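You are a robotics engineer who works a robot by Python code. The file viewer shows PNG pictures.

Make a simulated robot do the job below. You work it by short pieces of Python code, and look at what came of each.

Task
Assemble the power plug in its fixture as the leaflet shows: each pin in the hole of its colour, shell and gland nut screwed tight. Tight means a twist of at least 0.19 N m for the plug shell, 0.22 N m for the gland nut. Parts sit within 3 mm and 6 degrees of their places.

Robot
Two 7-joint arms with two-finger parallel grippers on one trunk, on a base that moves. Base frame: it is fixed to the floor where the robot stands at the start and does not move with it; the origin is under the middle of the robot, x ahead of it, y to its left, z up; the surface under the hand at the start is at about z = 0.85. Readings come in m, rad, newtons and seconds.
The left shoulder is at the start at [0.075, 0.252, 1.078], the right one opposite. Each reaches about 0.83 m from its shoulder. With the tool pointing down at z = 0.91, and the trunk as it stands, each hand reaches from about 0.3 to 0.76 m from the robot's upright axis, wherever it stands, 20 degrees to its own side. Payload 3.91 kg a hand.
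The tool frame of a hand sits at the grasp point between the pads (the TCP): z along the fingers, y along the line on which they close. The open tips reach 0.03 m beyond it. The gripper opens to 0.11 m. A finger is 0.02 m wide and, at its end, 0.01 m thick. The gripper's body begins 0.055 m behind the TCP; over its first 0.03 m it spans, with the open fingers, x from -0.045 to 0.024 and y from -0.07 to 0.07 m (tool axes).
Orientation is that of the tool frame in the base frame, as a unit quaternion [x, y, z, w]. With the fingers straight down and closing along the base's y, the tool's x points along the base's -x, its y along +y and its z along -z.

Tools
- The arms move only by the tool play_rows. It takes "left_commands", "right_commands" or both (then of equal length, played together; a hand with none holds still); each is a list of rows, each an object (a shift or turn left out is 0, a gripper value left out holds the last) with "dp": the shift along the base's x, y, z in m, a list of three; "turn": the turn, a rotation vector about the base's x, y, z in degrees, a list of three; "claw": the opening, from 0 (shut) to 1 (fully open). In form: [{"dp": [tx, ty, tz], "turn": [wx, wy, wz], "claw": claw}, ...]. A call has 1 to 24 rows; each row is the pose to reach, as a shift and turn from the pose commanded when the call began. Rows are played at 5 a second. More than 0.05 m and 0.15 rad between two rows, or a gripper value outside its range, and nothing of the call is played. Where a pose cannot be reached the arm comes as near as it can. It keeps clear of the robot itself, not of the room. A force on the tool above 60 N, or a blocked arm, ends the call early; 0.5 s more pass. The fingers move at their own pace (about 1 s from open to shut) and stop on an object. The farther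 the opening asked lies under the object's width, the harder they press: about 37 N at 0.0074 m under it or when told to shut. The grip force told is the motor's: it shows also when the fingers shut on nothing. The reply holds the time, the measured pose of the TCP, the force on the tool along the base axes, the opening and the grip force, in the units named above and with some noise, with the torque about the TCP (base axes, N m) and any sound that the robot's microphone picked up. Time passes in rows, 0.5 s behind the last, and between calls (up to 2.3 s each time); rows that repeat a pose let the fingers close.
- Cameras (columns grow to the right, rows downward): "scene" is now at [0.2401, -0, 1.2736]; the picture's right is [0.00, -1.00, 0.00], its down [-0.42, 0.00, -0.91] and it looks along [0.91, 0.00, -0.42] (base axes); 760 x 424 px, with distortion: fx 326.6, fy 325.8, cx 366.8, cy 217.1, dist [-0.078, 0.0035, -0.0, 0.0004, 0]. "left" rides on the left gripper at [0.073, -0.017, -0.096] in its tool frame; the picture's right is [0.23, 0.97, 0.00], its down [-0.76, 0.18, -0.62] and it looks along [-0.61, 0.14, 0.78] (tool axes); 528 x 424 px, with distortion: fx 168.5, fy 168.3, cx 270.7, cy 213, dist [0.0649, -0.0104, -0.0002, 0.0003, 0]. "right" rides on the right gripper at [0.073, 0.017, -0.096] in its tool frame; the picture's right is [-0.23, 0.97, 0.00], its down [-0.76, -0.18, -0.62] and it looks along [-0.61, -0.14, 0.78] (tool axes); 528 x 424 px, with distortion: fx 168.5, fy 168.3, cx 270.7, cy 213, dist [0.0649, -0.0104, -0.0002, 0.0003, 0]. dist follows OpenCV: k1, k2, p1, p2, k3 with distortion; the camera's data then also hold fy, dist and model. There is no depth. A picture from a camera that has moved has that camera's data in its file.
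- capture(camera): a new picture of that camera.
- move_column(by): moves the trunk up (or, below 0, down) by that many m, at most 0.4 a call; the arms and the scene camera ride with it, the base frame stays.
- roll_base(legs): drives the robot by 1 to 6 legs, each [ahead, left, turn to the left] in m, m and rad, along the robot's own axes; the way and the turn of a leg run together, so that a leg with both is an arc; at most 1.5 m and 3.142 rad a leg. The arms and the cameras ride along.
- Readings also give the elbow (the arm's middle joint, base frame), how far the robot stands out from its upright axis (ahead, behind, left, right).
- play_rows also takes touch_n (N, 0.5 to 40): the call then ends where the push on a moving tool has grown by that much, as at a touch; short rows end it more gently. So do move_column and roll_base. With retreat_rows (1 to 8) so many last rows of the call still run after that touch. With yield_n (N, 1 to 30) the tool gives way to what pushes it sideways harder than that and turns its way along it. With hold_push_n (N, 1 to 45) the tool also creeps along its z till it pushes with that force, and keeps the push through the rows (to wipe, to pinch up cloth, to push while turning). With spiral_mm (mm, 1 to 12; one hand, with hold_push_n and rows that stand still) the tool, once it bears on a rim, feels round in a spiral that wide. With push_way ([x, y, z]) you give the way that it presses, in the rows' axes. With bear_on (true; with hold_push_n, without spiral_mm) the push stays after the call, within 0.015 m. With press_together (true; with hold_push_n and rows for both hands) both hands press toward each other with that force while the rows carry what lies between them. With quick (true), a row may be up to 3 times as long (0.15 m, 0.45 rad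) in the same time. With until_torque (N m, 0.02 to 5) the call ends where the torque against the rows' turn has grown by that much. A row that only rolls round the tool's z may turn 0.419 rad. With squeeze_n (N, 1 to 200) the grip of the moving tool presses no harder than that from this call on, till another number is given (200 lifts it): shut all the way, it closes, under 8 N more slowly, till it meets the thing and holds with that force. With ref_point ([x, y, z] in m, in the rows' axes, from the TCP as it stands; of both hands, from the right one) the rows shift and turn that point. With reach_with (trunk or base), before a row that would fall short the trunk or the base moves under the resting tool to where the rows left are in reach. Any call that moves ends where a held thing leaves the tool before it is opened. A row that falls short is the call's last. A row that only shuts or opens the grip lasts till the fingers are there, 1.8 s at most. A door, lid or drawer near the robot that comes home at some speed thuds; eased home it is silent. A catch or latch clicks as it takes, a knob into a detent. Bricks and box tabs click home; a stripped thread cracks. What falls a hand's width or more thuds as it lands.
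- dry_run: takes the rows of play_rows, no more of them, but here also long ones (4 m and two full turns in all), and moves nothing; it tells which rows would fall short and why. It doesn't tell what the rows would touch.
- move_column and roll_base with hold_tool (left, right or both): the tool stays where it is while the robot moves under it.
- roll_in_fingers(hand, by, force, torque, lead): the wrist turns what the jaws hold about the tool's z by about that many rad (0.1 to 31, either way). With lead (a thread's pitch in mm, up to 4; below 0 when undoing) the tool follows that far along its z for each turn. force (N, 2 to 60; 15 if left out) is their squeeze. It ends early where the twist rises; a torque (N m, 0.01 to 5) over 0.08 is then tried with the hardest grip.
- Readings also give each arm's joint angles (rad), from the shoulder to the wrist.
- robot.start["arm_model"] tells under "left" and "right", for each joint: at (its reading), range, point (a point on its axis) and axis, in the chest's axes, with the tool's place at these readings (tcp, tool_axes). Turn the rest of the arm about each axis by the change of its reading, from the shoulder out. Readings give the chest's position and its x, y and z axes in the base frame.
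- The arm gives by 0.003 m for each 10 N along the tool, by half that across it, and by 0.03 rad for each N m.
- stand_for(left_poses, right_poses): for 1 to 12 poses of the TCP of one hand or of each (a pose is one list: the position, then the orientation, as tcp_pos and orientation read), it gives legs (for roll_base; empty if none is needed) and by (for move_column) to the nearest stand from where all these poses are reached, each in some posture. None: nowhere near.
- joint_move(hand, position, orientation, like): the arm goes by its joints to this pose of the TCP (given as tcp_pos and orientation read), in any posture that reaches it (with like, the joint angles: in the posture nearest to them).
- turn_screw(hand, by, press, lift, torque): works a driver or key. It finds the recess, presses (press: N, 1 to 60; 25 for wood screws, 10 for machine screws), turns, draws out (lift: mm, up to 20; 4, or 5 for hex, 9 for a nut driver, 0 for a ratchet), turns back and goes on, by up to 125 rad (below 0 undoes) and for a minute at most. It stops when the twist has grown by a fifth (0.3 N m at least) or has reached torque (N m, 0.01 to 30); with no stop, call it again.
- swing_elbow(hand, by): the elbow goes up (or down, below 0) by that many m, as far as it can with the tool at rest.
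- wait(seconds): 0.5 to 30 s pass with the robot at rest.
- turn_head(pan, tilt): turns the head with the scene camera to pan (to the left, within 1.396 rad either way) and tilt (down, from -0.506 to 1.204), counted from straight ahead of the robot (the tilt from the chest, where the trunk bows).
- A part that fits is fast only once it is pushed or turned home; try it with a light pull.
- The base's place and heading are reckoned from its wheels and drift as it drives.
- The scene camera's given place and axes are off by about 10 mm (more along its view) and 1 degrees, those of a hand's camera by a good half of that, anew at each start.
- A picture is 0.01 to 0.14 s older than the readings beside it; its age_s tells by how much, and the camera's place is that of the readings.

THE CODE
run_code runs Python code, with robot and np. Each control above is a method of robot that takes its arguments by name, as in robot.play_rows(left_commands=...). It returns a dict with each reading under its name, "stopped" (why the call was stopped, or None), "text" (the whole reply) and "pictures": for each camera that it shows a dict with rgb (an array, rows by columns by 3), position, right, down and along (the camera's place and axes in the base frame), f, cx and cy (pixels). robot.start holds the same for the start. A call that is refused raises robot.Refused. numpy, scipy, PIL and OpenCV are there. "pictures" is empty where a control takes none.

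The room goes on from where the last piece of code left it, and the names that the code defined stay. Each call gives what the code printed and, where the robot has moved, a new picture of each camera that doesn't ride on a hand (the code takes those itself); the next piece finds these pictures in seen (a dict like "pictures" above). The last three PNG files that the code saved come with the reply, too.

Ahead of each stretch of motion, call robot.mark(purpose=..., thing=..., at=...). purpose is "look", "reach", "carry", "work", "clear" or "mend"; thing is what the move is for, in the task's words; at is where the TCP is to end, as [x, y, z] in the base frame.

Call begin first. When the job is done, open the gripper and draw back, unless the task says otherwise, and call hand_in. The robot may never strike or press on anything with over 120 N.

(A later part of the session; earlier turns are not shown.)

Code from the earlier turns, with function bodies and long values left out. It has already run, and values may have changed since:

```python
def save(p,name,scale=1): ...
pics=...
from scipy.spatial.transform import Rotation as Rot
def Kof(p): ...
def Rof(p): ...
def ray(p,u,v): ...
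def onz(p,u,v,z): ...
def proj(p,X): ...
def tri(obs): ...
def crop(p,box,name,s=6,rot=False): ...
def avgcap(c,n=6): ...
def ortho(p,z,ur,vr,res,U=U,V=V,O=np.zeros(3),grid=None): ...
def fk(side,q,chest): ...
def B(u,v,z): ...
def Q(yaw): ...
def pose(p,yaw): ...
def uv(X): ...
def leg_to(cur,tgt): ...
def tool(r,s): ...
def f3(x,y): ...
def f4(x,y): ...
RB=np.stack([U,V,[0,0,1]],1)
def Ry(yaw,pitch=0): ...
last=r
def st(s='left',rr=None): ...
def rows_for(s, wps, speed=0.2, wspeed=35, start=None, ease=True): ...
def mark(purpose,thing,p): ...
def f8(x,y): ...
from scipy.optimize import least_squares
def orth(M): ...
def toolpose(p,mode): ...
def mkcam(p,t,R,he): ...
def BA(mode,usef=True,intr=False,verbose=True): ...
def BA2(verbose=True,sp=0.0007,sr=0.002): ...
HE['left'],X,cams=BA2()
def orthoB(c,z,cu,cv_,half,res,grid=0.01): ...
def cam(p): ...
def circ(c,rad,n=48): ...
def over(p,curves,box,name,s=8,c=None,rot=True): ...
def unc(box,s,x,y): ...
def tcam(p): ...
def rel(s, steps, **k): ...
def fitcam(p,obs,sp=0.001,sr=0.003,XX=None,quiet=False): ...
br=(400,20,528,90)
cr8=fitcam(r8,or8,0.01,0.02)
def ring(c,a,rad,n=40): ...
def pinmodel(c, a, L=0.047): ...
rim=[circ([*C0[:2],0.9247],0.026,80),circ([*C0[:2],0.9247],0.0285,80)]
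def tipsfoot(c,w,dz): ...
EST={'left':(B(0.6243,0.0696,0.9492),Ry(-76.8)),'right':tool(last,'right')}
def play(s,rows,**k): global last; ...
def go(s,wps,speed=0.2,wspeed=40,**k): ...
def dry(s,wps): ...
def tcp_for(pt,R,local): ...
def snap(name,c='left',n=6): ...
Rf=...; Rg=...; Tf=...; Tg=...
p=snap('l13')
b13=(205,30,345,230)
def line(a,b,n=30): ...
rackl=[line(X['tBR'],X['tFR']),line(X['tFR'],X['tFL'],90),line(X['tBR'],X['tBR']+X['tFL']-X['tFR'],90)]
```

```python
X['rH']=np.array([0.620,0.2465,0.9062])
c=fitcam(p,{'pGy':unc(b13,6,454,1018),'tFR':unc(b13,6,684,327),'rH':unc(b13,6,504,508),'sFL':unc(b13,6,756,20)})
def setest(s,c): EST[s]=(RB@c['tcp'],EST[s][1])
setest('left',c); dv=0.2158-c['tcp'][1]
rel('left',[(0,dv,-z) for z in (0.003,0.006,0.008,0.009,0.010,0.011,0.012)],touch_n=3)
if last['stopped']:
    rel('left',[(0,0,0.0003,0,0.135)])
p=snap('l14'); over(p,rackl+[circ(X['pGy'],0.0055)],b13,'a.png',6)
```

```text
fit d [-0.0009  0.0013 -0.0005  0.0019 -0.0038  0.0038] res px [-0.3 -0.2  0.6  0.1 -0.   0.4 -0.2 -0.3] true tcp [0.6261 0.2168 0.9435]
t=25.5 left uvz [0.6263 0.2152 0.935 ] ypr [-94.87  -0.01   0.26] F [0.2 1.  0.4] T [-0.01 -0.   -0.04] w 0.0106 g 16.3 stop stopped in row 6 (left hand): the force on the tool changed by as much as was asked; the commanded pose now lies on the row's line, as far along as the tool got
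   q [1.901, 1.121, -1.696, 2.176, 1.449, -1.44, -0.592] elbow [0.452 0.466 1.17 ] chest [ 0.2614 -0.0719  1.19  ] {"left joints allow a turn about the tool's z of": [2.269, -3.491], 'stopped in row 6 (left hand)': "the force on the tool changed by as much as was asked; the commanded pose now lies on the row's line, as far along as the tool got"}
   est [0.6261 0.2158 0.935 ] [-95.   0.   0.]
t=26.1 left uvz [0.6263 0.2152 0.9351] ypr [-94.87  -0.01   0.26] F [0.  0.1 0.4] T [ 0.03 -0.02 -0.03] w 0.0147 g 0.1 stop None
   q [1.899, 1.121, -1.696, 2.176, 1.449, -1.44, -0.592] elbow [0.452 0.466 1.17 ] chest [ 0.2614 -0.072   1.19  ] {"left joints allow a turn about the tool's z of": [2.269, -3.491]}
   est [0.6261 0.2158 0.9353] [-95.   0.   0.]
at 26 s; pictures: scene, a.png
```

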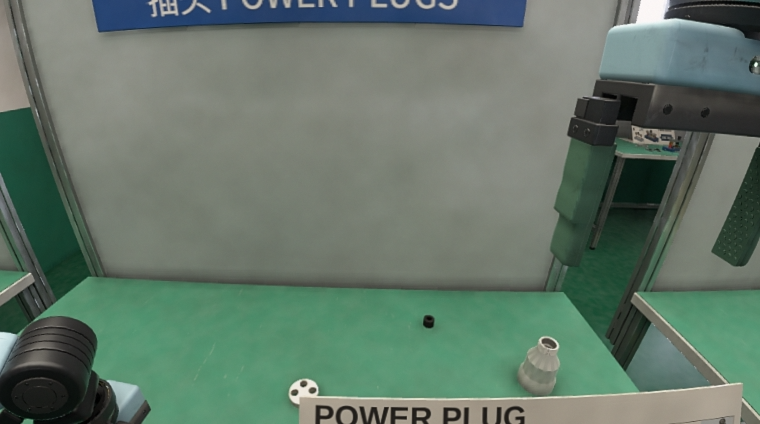

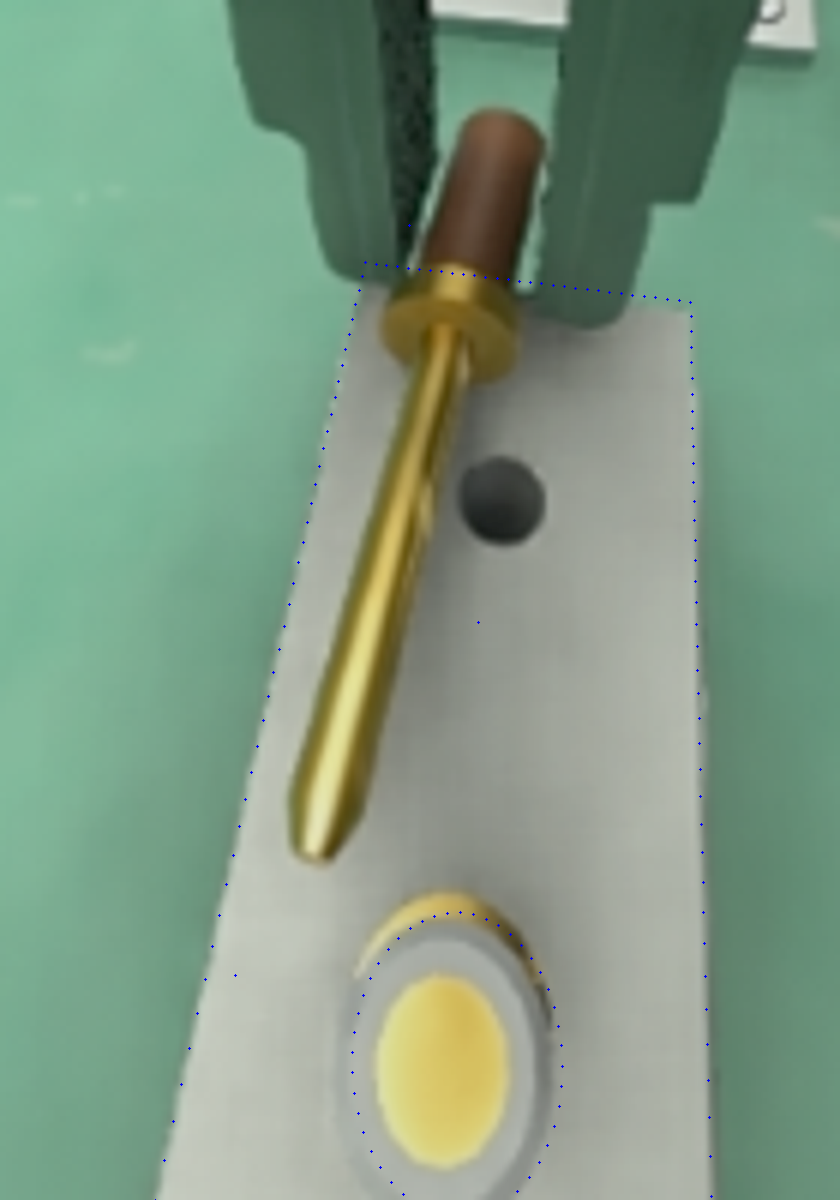

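```python
c=fitcam(p,{'pGy':unc(b13,6,442,1070),'tFR':unc(b13,6,693,311),'rH':unc(b13,6,502,500)})
def ax(az,el): return np.array([np.sin(az)*np.cos(el),np.cos(az)*np.cos(el),np.sin(el)])
def fitpin(c,tipx,colx,endx,x0,zc=None,L=0.0455):
    def f(x):
        a=ax(x[3],x[4]); up=np.cross(np.cross(a,[0,0,1]),a); up/=np.linalg.norm(up)
        e=(proj(c,[RB@(x[:3]+L*a),RB@x[:3],RB@(x[:3]-0.0325*a+0.0054*up)])-[tipx,colx,endx]).ravel()
        return np.r_[e,(x[2]-zc)/0.0005 if zc else 0]
    s=least_squares(f,x0,x_scale='jac'); print(s.x[:3],np.degrees(s.x[3:]),s.fun.round(1)); return s.x
c13=fitcam(pics['l13'],{'pGy':unc(b13,6,454,1018),'tFR':unc(b13,6,684,327),'rH':unc(b13,6,504,508),'sFL':unc(b13,6,756,20)})
fitpin(c13,unc(b13,6,300,892),unc(b13,6,448,342),unc(b13,6,500,106),[0.628,0.238,0.925,0.08,0.18],0.9435-0.0181)
x=fitpin(c,unc(b13,6,316,856),unc(b13,6,450,337),unc(b13,6,500,109),[0.628,0.236,0.914,0.08,0.18],0.9142)
over(p,rackl+pinmodel(x[:3],ax(*x[3:]),0.0455),b13,'a.png',6,c)
```

```text
fit d [-0.0001 -0.0007  0.0005 -0.0014 -0.0039  0.0072] res px [-0.2 -0.1  0.5  0.  -0.1  0.2] true tcp [0.626  0.2151 0.9358]
fit d [-0.0009  0.0013 -0.0005  0.0019 -0.0038  0.0038] res px [-0.3 -0.2  0.6  0.1 -0.   0.4 -0.2 -0.3] true tcp [0.6261 0.2168 0.9435]
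[0.6277 0.2374 0.9254] [ 4.1521 10.5836] [-0.2  0.1  0.6 -0.3 -0.3  0.1  0.1]
[0.6276 0.2335 0.9142] [ 3.6465 10.2048] [-0.1  0.1  0.4 -0.4 -0.2  0.1  0.1]
at 26 s; pictures: a.png
```

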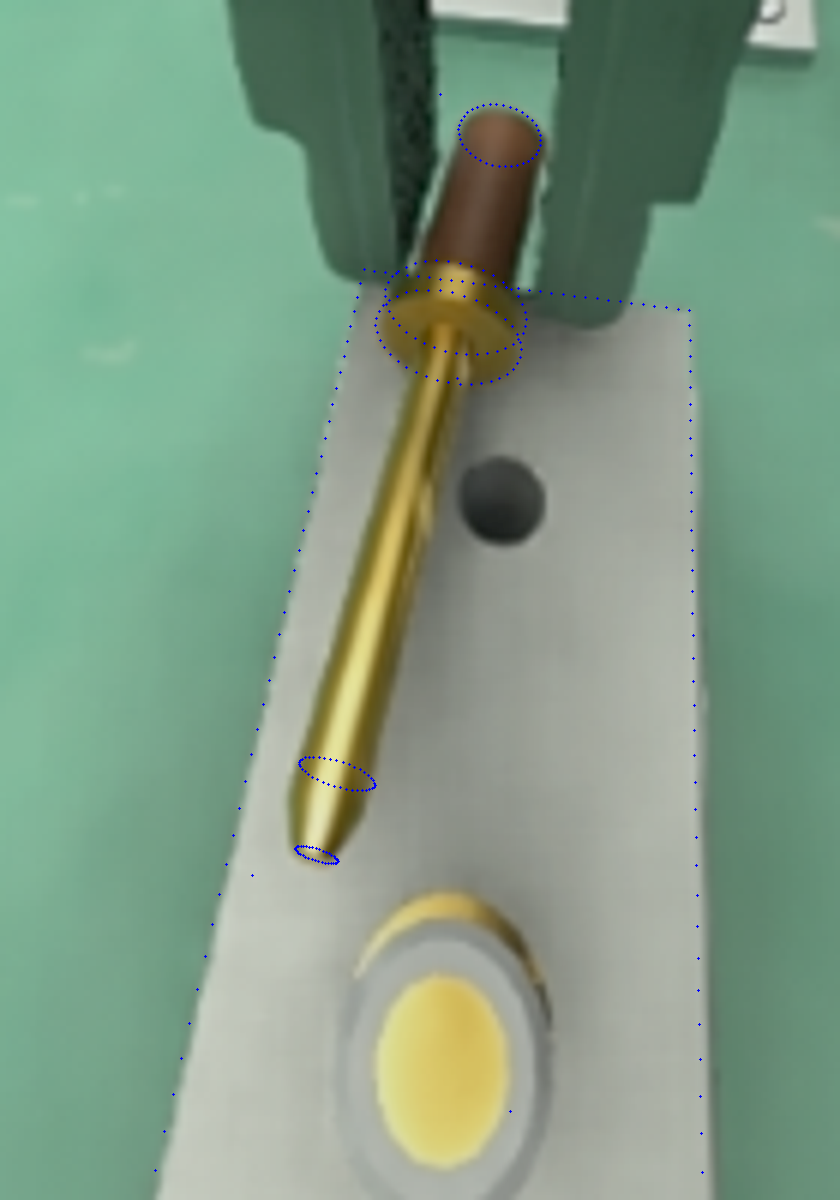

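```python
def rows_abs(s,poses):
    t0,R0=EST[s]; rows=[]
    for w in poses:
        row={'dp':[float(x) for x in B(*w[0])-t0],'turn':[float(x) for x in Rot.from_matrix(w[1]@R0.T).as_rotvec(degrees=True)]}
        if len(w)>2 and w[2] is not None: row['claw']=float(w[2])
        rows.append(row)
    return rows
setest('left',c)
T0=c['tcp']-[0,0,0.03]; T1=np.array([0.6266,0.219,0.9067]); ps=[]
for f in (0.06,0.18,0.32,0.46,0.6,0.74,0.86,0.95,1):
    R=Ry(-95,-45*f); ps.append((tcp_for(T0+(T1-T0)*f+[0,0,0.0012*np.sin(np.pi*f**0.5)],R,(0,0,0.03)),R,0.155))
mark('mend','brown pin',ps[-1][0])
play('left',rows_abs('left',ps))
p=snap('l15'); b15=(215,90,325,230); over(p,rackl+pinmodel(x[:3],ax(*x[3:]),0.0455)+[circ(X['pGy'],0.0055)],b15,'a.png',8)
```

```text
t=28.5 left uvz [0.6249 0.1973 0.9275] ypr [-95.14  45.49   0.01] F [0.2 0.3 0.6] T [-0.02 -0.01 -0.03] w 0.0176 g 0.1 stop None
   q [2.098, 0.545, -2.14, 2.093, 1.344, -1.871, -0.103] elbow [0.576 0.33  1.208] chest [ 0.2615 -0.072   1.1899] {"left joints allow a turn about the tool's z of": [2.793, -3.142]}
   est [0.6248 0.1979 0.9279] [-95.  45.   0.]
at 28 s; pictures: scene, a.png
```

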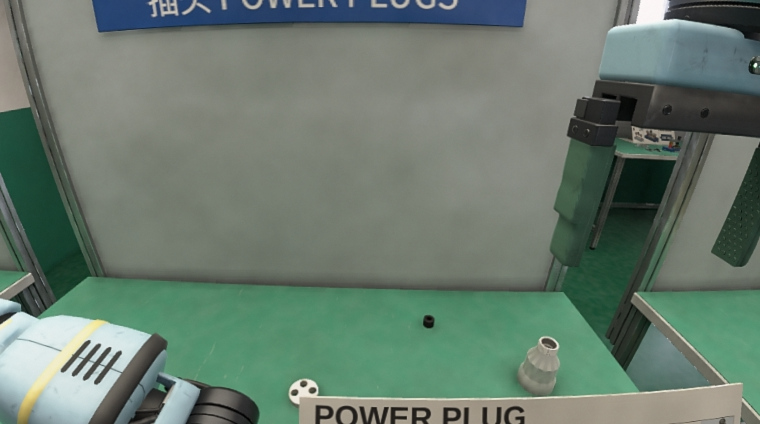

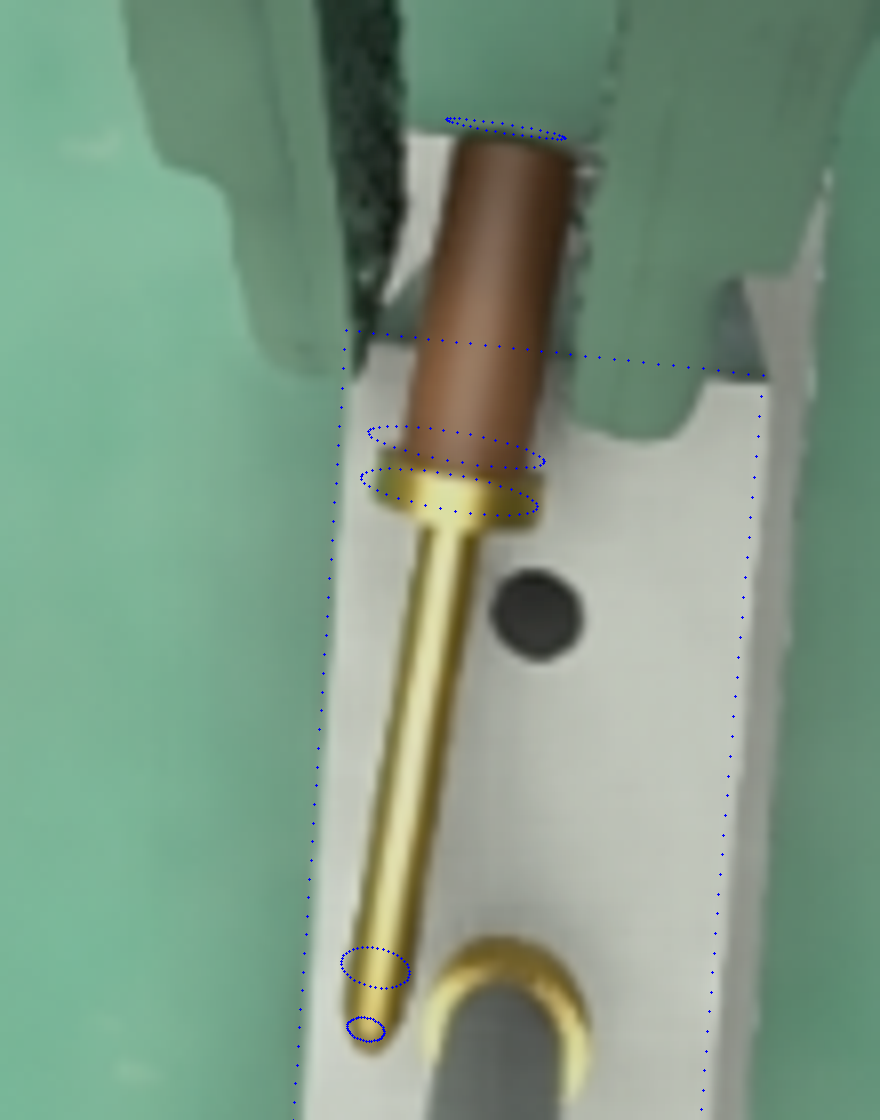

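```python
c14=c
c15=fitcam(p,{'tFR':unc(b15,8,768,384),'rH':unc(b15,8,537,615)})
t1=tri([(c14,*unc(b13,6,316,856)),(c15,*unc(b15,8,371,1042))]); t2=tri([(c14,*unc(b13,6,450,337)),(c15,*unc(b15,8,455,510))]); t3=tri([(c14,*unc(b13,6,500,109)),(c15,*unc(b15,8,520,143))])
for t in(t1,t2,t3): print(uv(t[0]),t[1])
d=uv(t1[0]-t2[0]); print(np.linalg.norm(d),np.degrees(np.arcsin(d[2]/np.linalg.norm(d))))
print('sleeve in tool',c15['Rt'].T@(t3[0]-RB@c15['tcp']),c15['Rt'].T@(t2[0]-RB@c15['tcp']))
rel('left',[(-0.0004,0.0005,-0.0003,0,0.15),(-0.0004,0.0005,-0.0003,0,0),(-0.0004,0.0005,-0.0003,0,0)],squeeze_n=15)
p=snap('l16'); over(p,rackl,b15,'a.png',8)
```

```text
fit d [ 0.0005 -0.0007 -0.0003 -0.0004  0.     -0.001 ] res px [-0.1 -0.1  0.1  0.1] true tcp [0.6252 0.1972 0.9276]
[0.6305 0.2782 0.9223] [array([-0.1, -0. ]), array([0.1, 0. ])]
[0.6273 0.2338 0.9155] [array([-0., -0.]), array([0., 0.])]
[0.6249 0.2009 0.9139] [array([-1. , -0.2]), array([1.2, 0.1])]
0.045044307029672714 8.60012394894789
sleeve in tool [-0.0071 -0.0007  0.0123] [ 0.0174 -0.0012  0.0345]
t=29.6 left uvz [0.6244 0.1978 0.9289] ypr [-94.99  45.32   0.12] F [-0.4 -0.  -0.5] T [ 0.03 -0.01 -0.01] w 0.0107 g 15.7 stop None
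   q [2.1, 0.548, -2.14, 2.098, 1.342, -1.871, -0.101] elbow [0.577 0.331 1.208] chest [ 0.2615 -0.072   1.1899] {'left_mean force': [-0.39, -0.17, 0.05], 'right_mean force': [0.27, 0.44, 0.1], "left joints allow a turn about the tool's z of": [2.793, -3.142]}
   est [0.6244 0.1984 0.9276] [-95.  45.   0.]
at 30 s; pictures: scene, a.png
```

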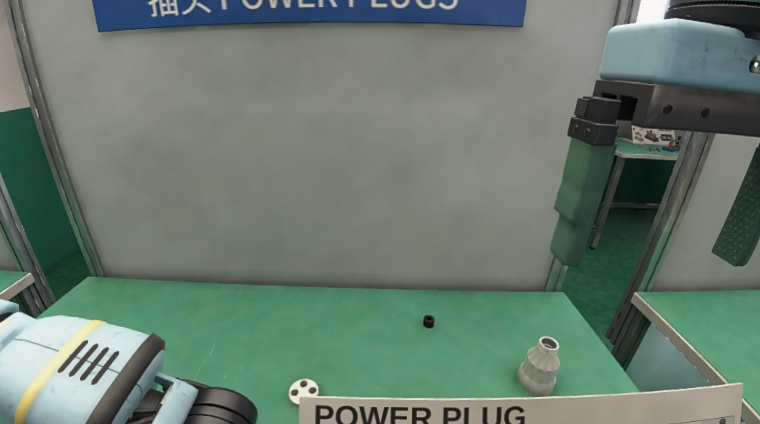

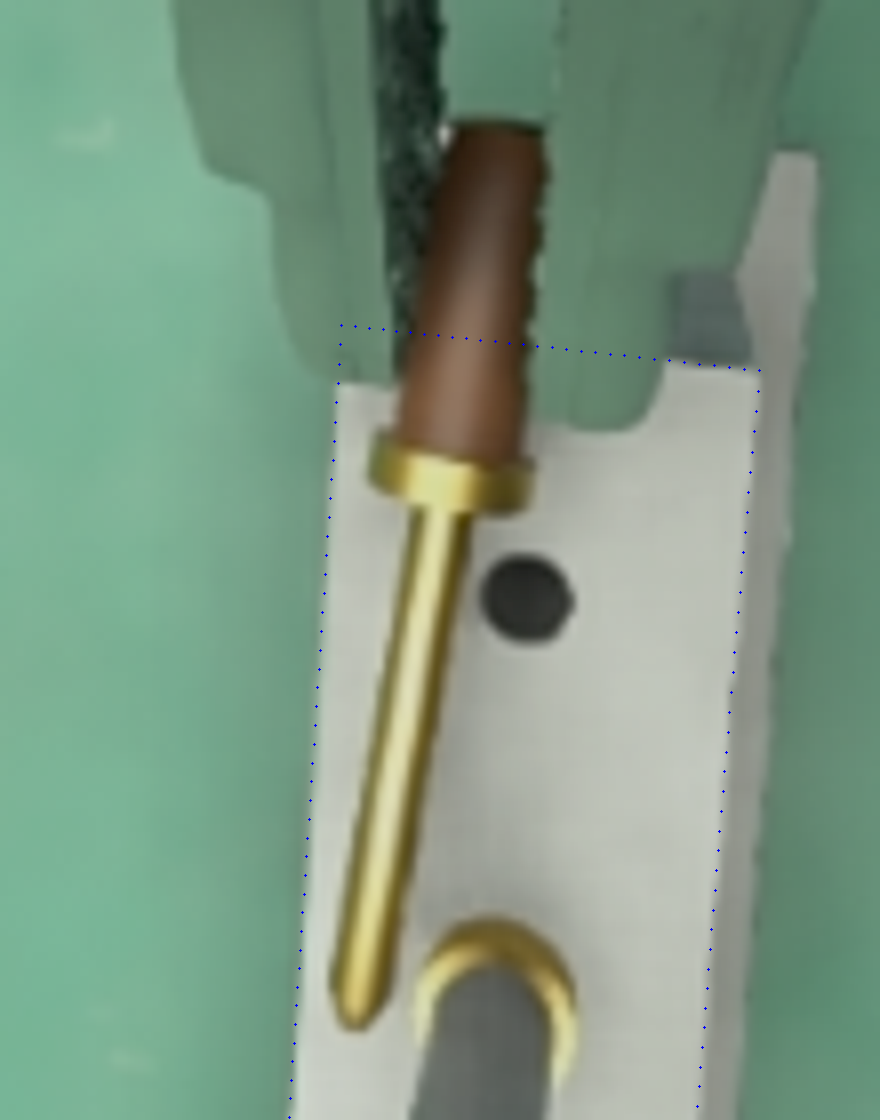

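```python
c16=fitcam(p,{'tFR':unc(b15,8,755,367),'rH':unc(b15,8,526,598)})
def on_y(tc,px,y=0):
    o,d=ray(tc,*px); return o+d*(y-o[1])/d[1]
tipT=c16['Rt'].T@(onz(c16,*unc(b15,8,357,1021),0.9223)-RB@c16['tcp']); print('tip in tool',tipT)
setest('left',c16)
Rf=Ry(-135,55.2); Tf=tcp_for((0.6201,0.0828,0.934),Rf,tipT); print(Tf)
P0=uv(EST['left'][0])
wps=[(P0+[0,-0.002,0.02],Ry(-95,-45),None),((0.628,0.185,0.99),Ry(-100,-22),None),((0.632,0.15,1.025),Ry(-114,15),None),(Tf+[0,0.004,0.004],Ry(-132,50),None),(Tf,Rf,None)]
rows=rows_for('left',wps,0.09,36,start=EST['left']); print(len(rows))
for w in rows:
    R=Rot.from_rotvec(w['turn'],degrees=True).as_matrix()@EST['left'][1]; t=EST['left'][0]+w['dp']; print(uv(t+R@tipT).round(3),uv(t+R@[0,0,-0.19]).round(3),uv(t+R@[0.103,-0.017,-0.105]).round(3))
```

```text
fit d [-0.0003  0.0001  0.0002 -0.0001  0.0002 -0.0011] res px [-0.2 -0.1  0.1  0.1] true tcp [0.624  0.1985 0.9278]
tip in tool [ 0.0526 -0.0004  0.0604]
[0.6343 0.0963 1.0117]
17
[0.63  0.277 0.932] [0.612 0.064 1.072] [0.607 0.198 1.084]
[0.632 0.275 0.944] [0.612 0.069 1.095] [0.608 0.203 1.101]
[0.634 0.27  0.949] [0.612 0.084 1.124] [0.612 0.218 1.114]
[0.638 0.263 0.953] [0.614 0.1   1.149] [0.617 0.232 1.122]
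[0.64  0.254 0.954] [0.616 0.117 1.169] [0.622 0.245 1.126]
[0.643 0.244 0.955] [0.621 0.133 1.185] [0.631 0.255 1.128]
[0.645 0.231 0.956] [0.627 0.149 1.198] [0.64  0.263 1.127]
[0.646 0.218 0.957] [0.634 0.164 1.207] [0.648 0.268 1.123]
[0.646 0.203 0.956] [0.641 0.178 1.211] [0.657 0.272 1.115]
[0.646 0.187 0.954] [0.65  0.191 1.21 ] [0.666 0.273 1.104]
[0.644 0.171 0.95 ] [0.663 0.2   1.204] [0.677 0.27  1.089]
[0.641 0.153 0.946] [0.678 0.205 1.194] [0.688 0.263 1.073]
[0.638 0.135 0.943] [0.693 0.208 1.182] [0.698 0.253 1.055]
[0.634 0.117 0.94 ] [0.708 0.208 1.167] [0.707 0.241 1.037]
[0.629 0.101 0.938] [0.722 0.208 1.15 ] [0.715 0.229 1.017]
[0.623 0.088 0.936] [0.737 0.208 1.131] [0.722 0.217 0.998]
[0.62  0.083 0.934] [0.745 0.207 1.12 ] [0.725 0.211 0.987]
at 30 s; pictures: none, as the robot has not moved
```

```python
mark('mend','brown pin',Tf-[0,0,0.063])
play('left',rows)
p=snap('l17'); b17=(195,50,345,230); over(p,rim+[circ(X[k],0.0038) for k in('hB','hK','hGy','hGn')],b17,'a.png',7)
```

```text
t=33.5 left uvz [0.6343 0.0965 1.0117] ypr [-134.95  -55.22    0.17] F [-0.2 -0.   0.6] T [-0.01  0.03  0.  ] w 0.0107 g 15.8 stop None
   q [1.864, 0.862, -1.634, 1.695, 2.468, -1.454, -1.641] elbow [0.517 0.413 1.159] chest [ 0.2621 -0.0714  1.1905] {"left joints allow a turn about the tool's z of": [1.571, -4.887]}
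   est [0.6343 0.0963 1.0117] [-135.   -55.2    0. ]
at 33 s; pictures: scene, a.png
```

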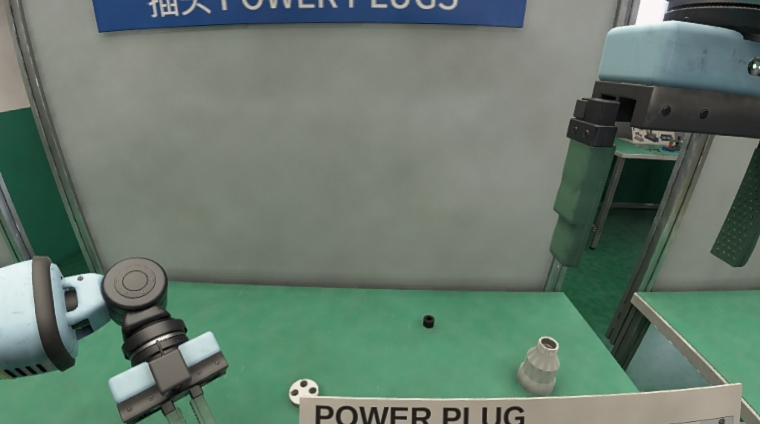

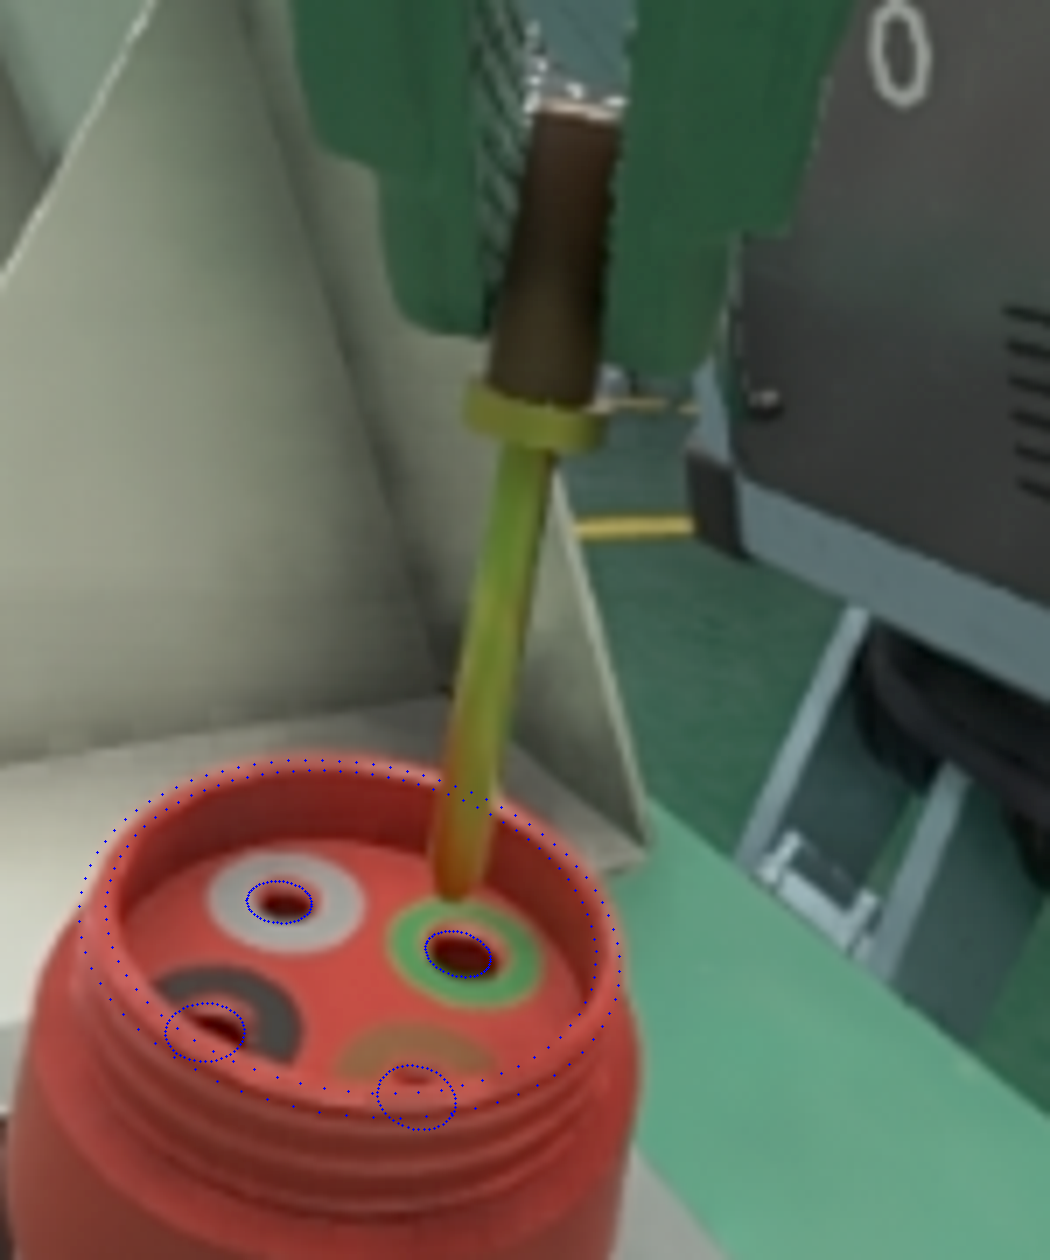

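```python
c17=fitcam(p,{'hGy':unc(b17,7,286,900),'hGn':unc(b17,7,464,953)},0.0007,0.002)
tp=uv(RB@c17['tcp']+c17['Rt']@tipT); print('tip',tp)
r17=snap('r17','right',10)
over(r17,[line(tp,tp+[0,0,0.045],6),[RB@X[k] for k in ('fFL','sFL','rS','rFR','hGn')]],br,'a.png',12,cr8)
```

```text
fit d [ 0.0005 -0.0003 -0.0001 -0.     -0.0003  0.0003] res px [ 0.1 -0.1 -0.   0.1] true tcp [0.6348 0.0961 1.0115]
tip [0.6207 0.0825 0.9339]
at 33 s; pictures: a.png
```

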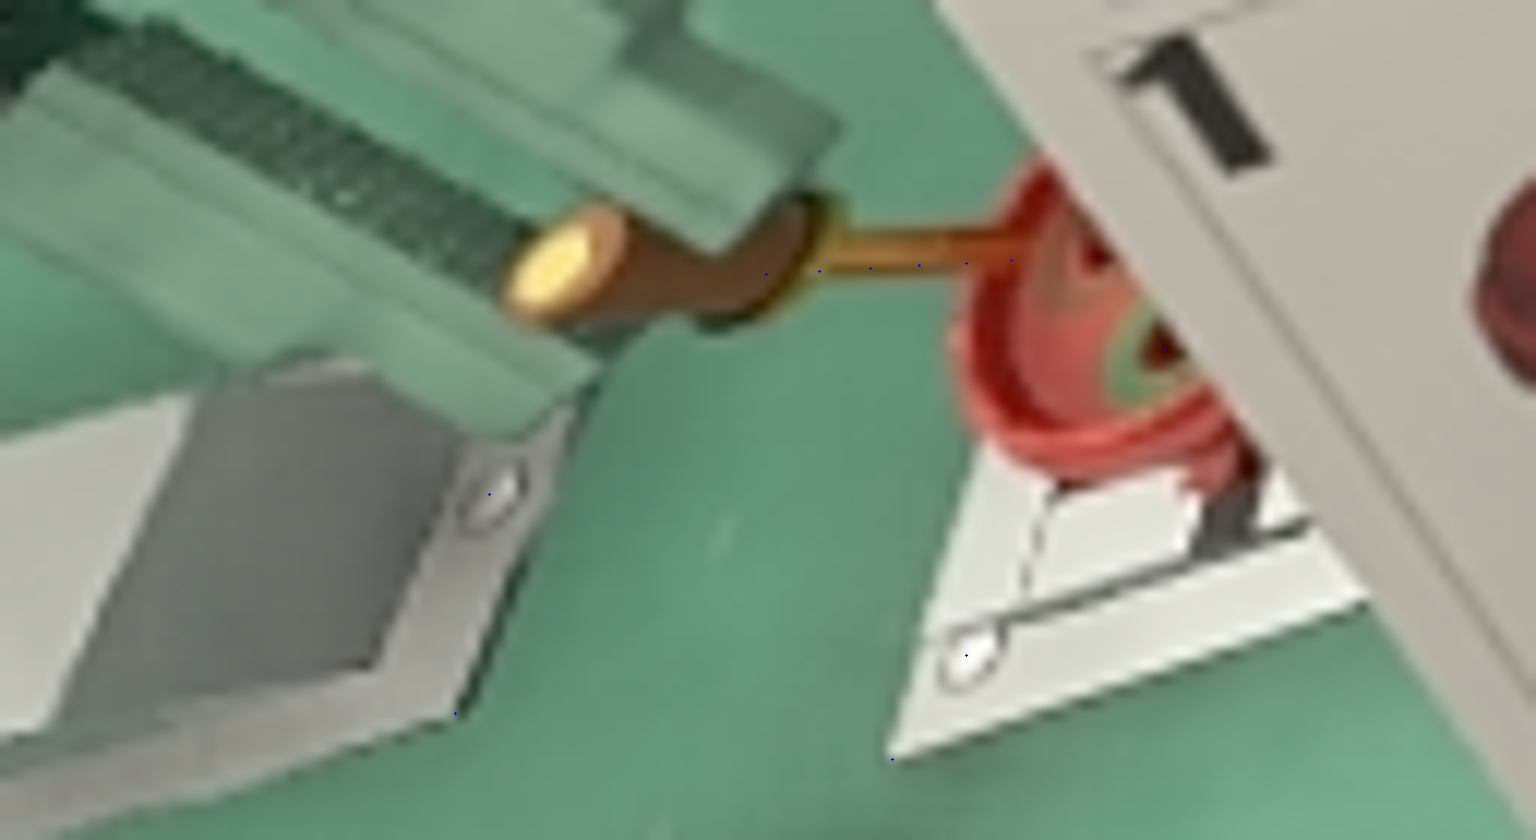

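```python
o,d1=ray(cr8,*unc(br,12,1000,247)); _,d2=ray(cr8,*unc(br,12,552,269)); n=np.cross(d1,d2); n/=np.linalg.norm(n)
print('hole off plane',(RB@X['hB']-o)@n, 'hole seen',uv(onz(cr8,*unc(br,12,1102,250),0.9157)), RB.T@n)
for nm,px in (('tip',(453,893)),('collar',(533,436)),('top',(583,110))):
    ol,dl=ray(c17,*unc(b17,7,*px)); P=ol+dl*((o-ol)@n)/(dl@n); print(nm,uv(P),c17['Rt'].T@(P-RB@c17['tcp']))
print('top tri',[uv(tri([(c17,*unc(b17,7,583,110)),(cr8,*unc(br,12,552,269))])[0])])
```

```text
hole off plane -0.0023510455714858196 hole seen [0.6212 0.0818 0.9157] [ 0.9761 -0.2174 -0.0004]
tip [0.6231 0.0855 0.9361] [ 0.053  -0.0008  0.056 ]
collar [0.6231 0.0854 0.9789] [ 0.0177 -0.0007  0.0316]
top [0.6227 0.0835 1.0119] [-0.0102  0.0003  0.0141]
top tri [array([0.6224, 0.083 , 1.0119])]
at 33 s; pictures: none, as the robot has not moved
```

```python
setest('left',c17)
rel('left',[(-0.0016,-0.001,-z) for z in (0.005,0.010,0.015,0.018,0.021,0.024,0.027,0.031,0.035,0.040,0.045,0.050,0.054,0.057,0.059,0.061,0.063,0.065,0.067)],touch_n=3)
p=snap('l18'); b17=(195,90,365,230); over(p,rim+[circ(X[k],0.0038) for k in('hB','hK','hGy','hGn')],b17,'a.png',7)
```

```text
t=35.2 left uvz [0.633  0.0951 0.9938] ypr [-134.65  -54.93   -0.2 ] F [-0.2  0.7  0.4] T [-0.03  0.02 -0.03] w 0.0107 g 16.0 stop stopped in row 6 (left hand): the force on the tool changed by as much as was asked; the commanded pose now lies on the row's line, as far along as the tool got
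   q [1.826, 0.857, -1.635, 1.689, 2.44, -1.436, -1.658] elbow [0.522 0.413 1.15 ] chest [ 0.2621 -0.0714  1.1905] {"left joints allow a turn about the tool's z of": [1.571, -4.887], 'stopped in row 6 (left hand)': "the force on the tool changed by as much as was asked; the commanded pose now lies on the row's line, as far along as the tool got"}
   est [0.6332 0.0951 0.9938] [-135.   -55.2    0. ]
at 35 s; pictures: scene, a.png
```

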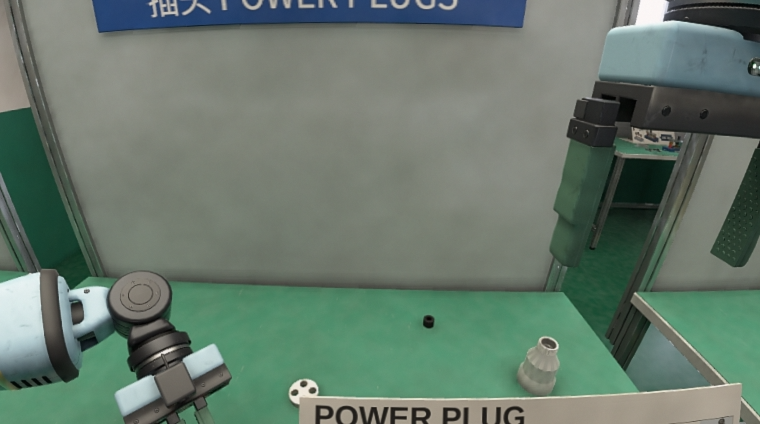

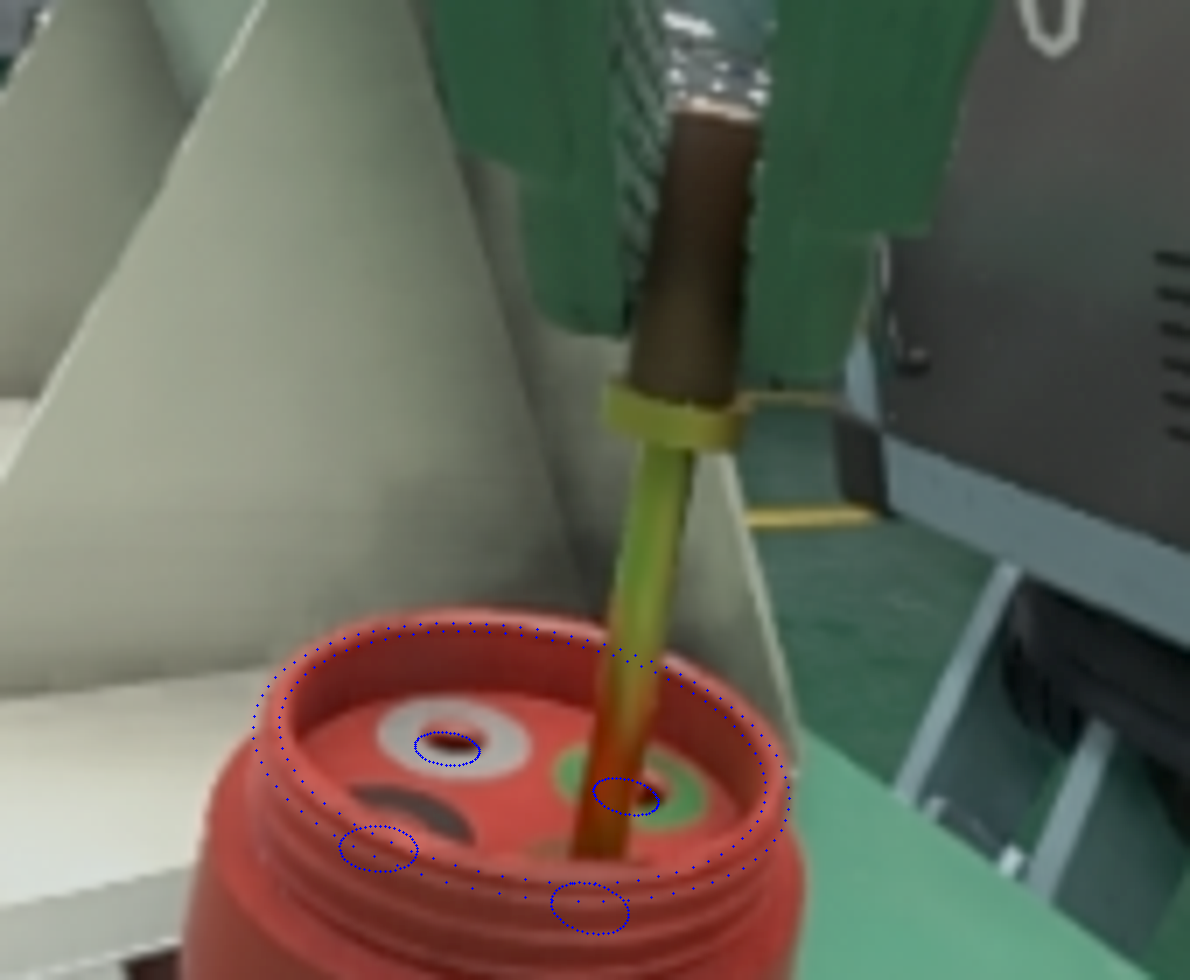

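```python
c18=fitcam(p,{'hGy':unc(b17,7,453,737),'hGn':unc(b17,7,630,785)},0.0007,0.002)
print('tip',uv(RB@c18['tcp']+c18['Rt']@tipT))
r18=snap('r18','right',16)
brr=(425,55,470,80)
over(r18,[line(X['hB'],X['hB']+[0,0,0.045],10),circ(X['hB'],0.009),circ(X['hGn'],0.009)]+rim,brr,'a.png',24,cr8)
over(r17,[line(X['hB'],X['hB']+[0,0,0.045],10),circ(X['hB'],0.009),circ(X['hGn'],0.009)]+rim,brr,'b.png',24,cr8)
```

```text
fit d [ 0.0005  0.0003 -0.001   0.0005 -0.0004  0.0002] res px [ 0.1 -0.1 -0.   0. ] true tcp [0.6337 0.0953 0.9928]
tip [0.6196 0.0818 0.9151]
at 35 s; pictures: a.png, b.png
```

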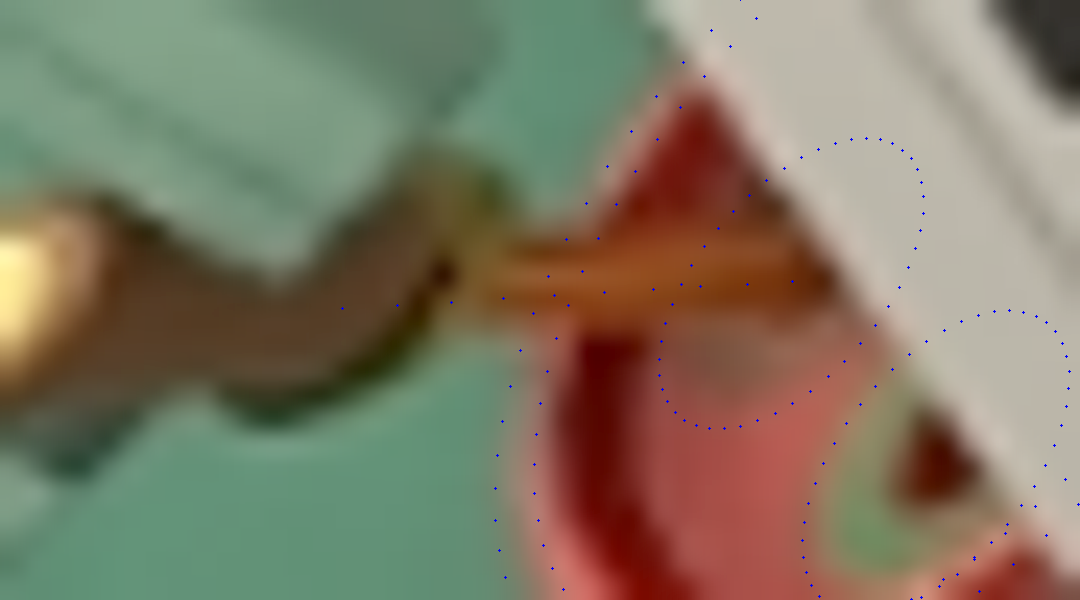

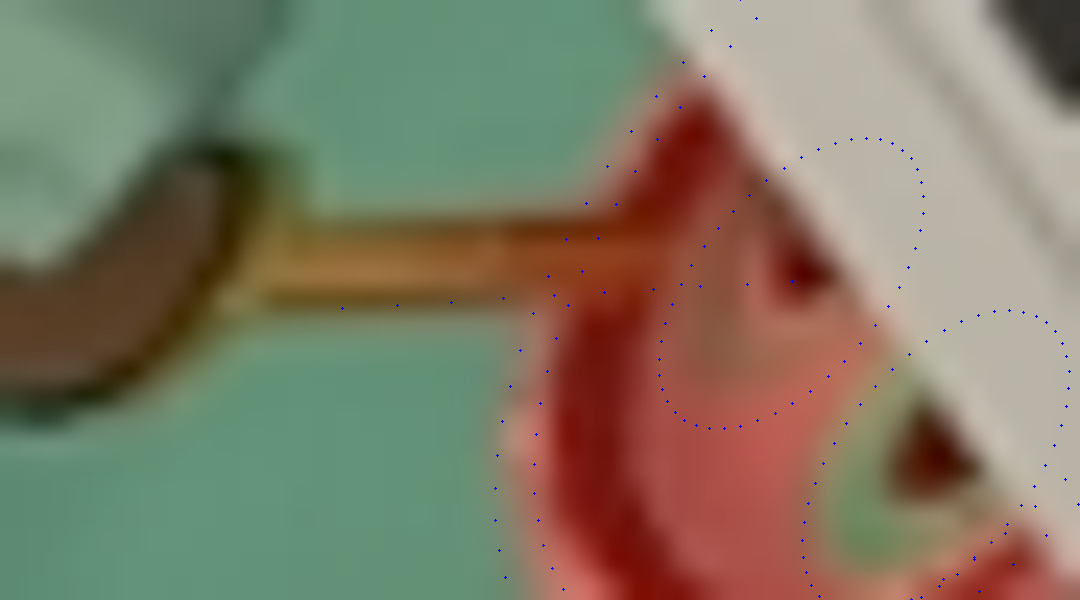

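```python
setest('left',c18)
rel('left',[(0,0.0003,-0.0015)]*3)
def mf(s='left'): print('mean F',RB.T@last[s+'_mean force'])
mf()
p=snap('l19'); over(p,rim+[circ(X[k],0.0038) for k in('hB','hK','hGy','hGn')],b17,'a.png',7)
```

```text
t=35.9 left uvz [0.6333 0.0957 0.9928] ypr [-134.65  -54.93   -0.2 ] F [-0.3 -0.4 -0.7] T [-0.03  0.01  0.01] w 0.0107 g 16.3 stop None
   q [1.822, 0.859, -1.635, 1.689, 2.438, -1.435, -1.66] elbow [0.517 0.411 1.148] chest [ 0.2622 -0.0714  1.1905] {'left_mean force': [0.22, -0.33, -0.45], 'right_mean force': [-0.17, -0.05, -0.14], "left joints allow a turn about the tool's z of": [1.571, -4.887]}
   est [0.6337 0.0956 0.9913] [-135.   -55.2    0. ]
mean F [ 0.3492 -0.1881 -0.45  ]
at 36 s; pictures: scene, a.png
```

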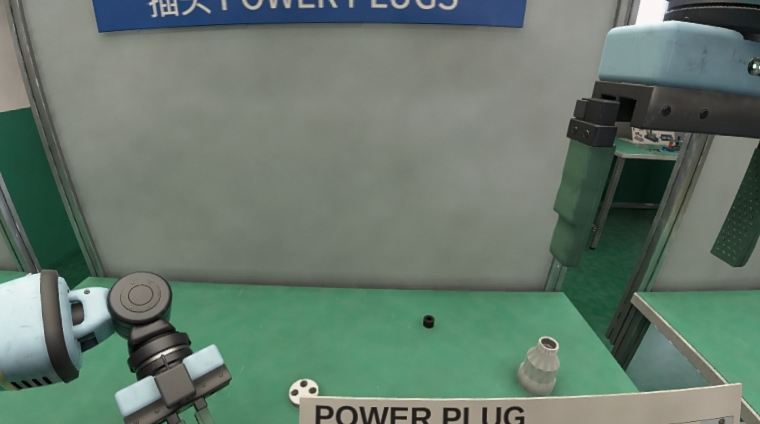

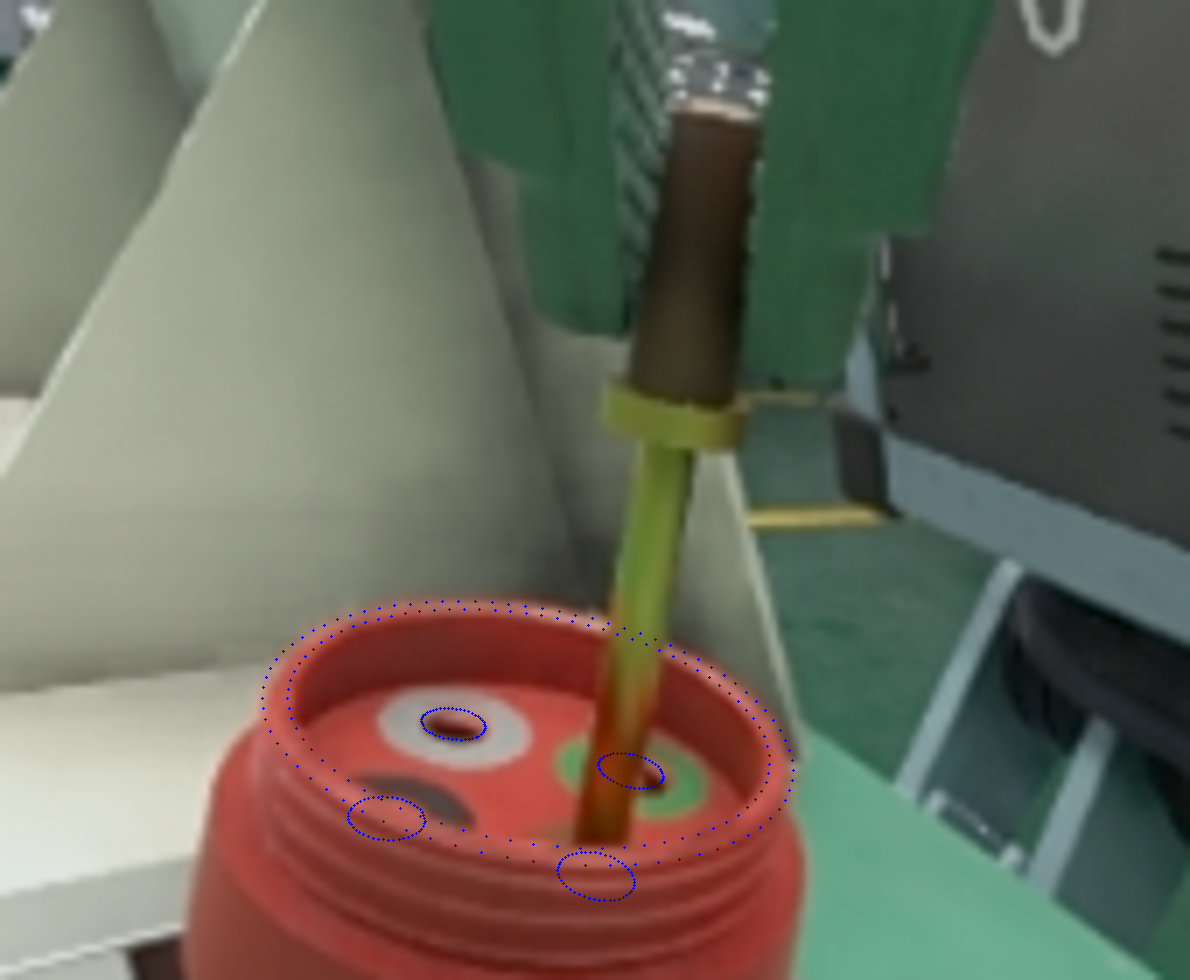

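```python
mark('carry','brown pin',uv(EST['left'][0])-[0,0,0.044])
rel('left',[(0,0,-z) for z in (0.002,0.005,0.009,0.014,0.019,0.024,0.029,0.034,0.038,0.041,0.043,0.045,0.047)],touch_n=5)
p=snap('l20'); b17=(195,110,365,250); over(p,rim+[circ(X[k],0.0038) for k in('hB','hK','hGy','hGn')],b17,'a.png',7)
```

```text
t=39.0 left uvz [0.6341 0.0947 0.9495] ypr [-134.42  -55.17   -0.36] F [-0.3  2.5  1.3] T [ 0.1   0.05 -0.05] w 0.0107 g 15.8 stop stopped in row 13 (left hand): the force on the tool changed by as much as was asked; the commanded pose now lies on the row's line, as far along as the tool got
   q [1.737, 0.834, -1.639, 1.642, 2.384, -1.412, -1.717] elbow [0.521 0.406 1.125] chest [ 0.262  -0.071   1.1904] {"left joints allow a turn about the tool's z of": [1.396, -5.061], 'stopped in row 13 (left hand)': "the force on the tool changed by as much as was asked; the commanded pose now lies on the row's line, as far along as the tool got"}
   est [0.6337 0.0956 0.9495] [-135.   -55.2    0. ]
at 39 s; pictures: scene, a.png
```

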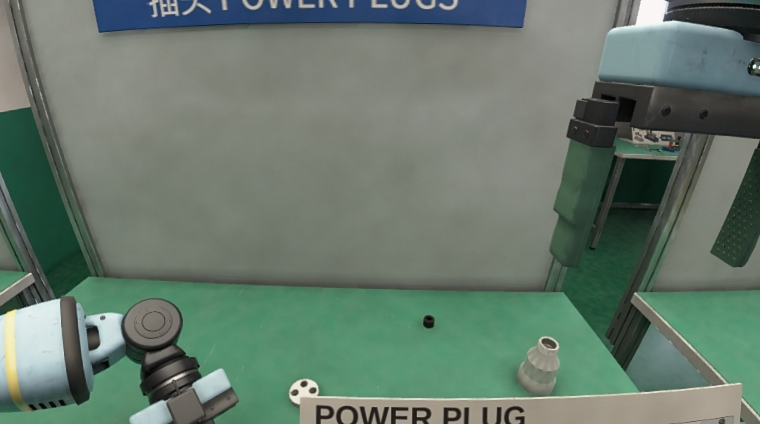

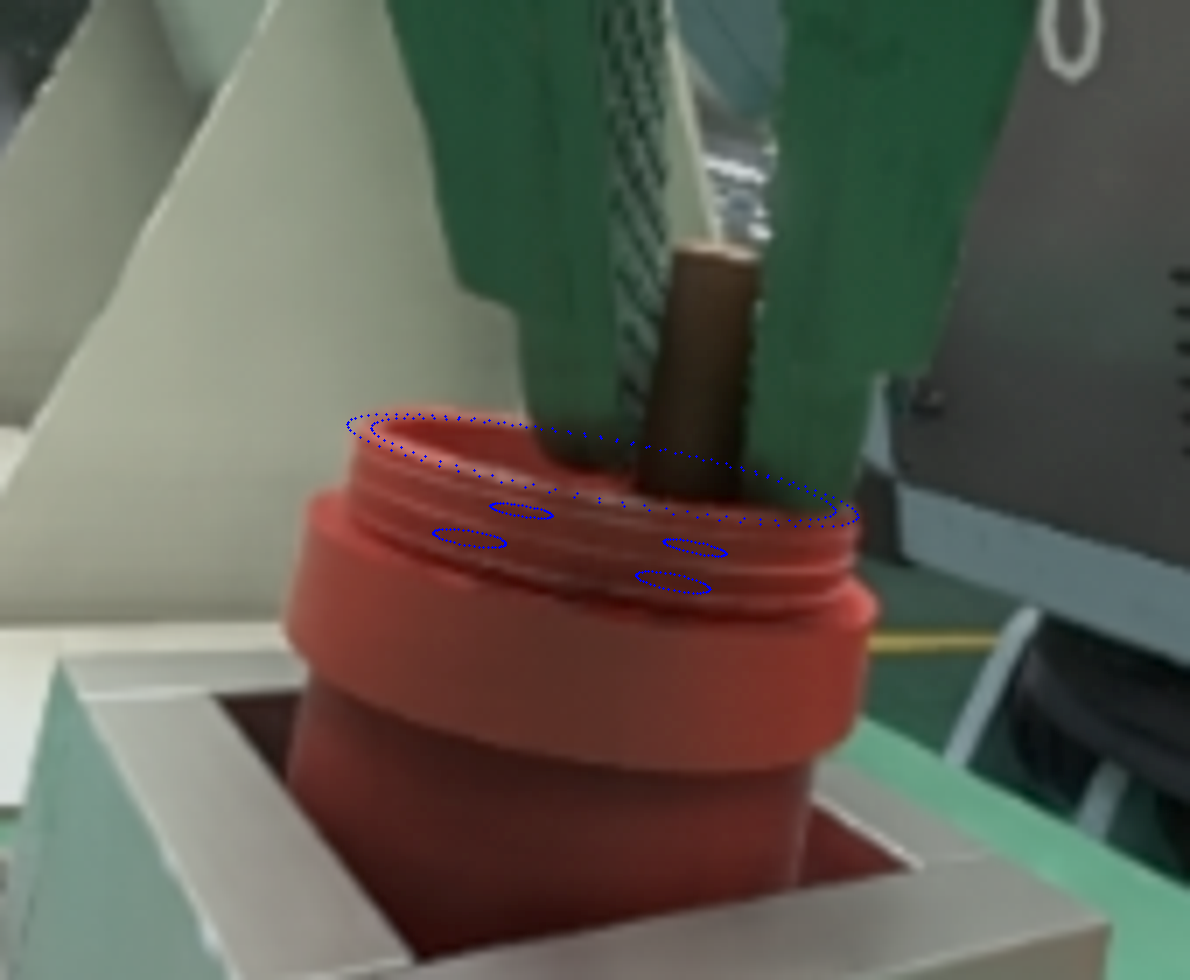

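```python
mark('work','brown pin',uv(EST['left'][0]))
rel('left',[(0,0.0003,-0.002)]+[(0,0.0003,-0.004)]*3); mf()
p=snap('l21'); over(p,rim,b17,'a.png',7,cam(pics['l20']))
```

```text
t=39.8 left uvz [0.6331 0.0962 0.9497] ypr [-134.51  -55.19   -0.19] F [-1.   3.9  8.1] T [ 0.08  0.2  -0.04] w 0.0107 g 15.9 stop None
   q [1.733, 0.833, -1.637, 1.637, 2.386, -1.414, -1.721] elbow [0.523 0.406 1.126] chest [ 0.2617 -0.0712  1.1905] {'left_mean force': [0.54, 3.78, 7.35], 'right_mean force': [0.27, 0.49, -0.56], "left joints allow a turn about the tool's z of": [1.396, -5.061]}
   est [0.6337 0.0959 0.9455] [-135.   -55.2    0. ]
mean F [-1.2978  3.5911  7.35  ]
at 40 s; pictures: scene, a.png
```

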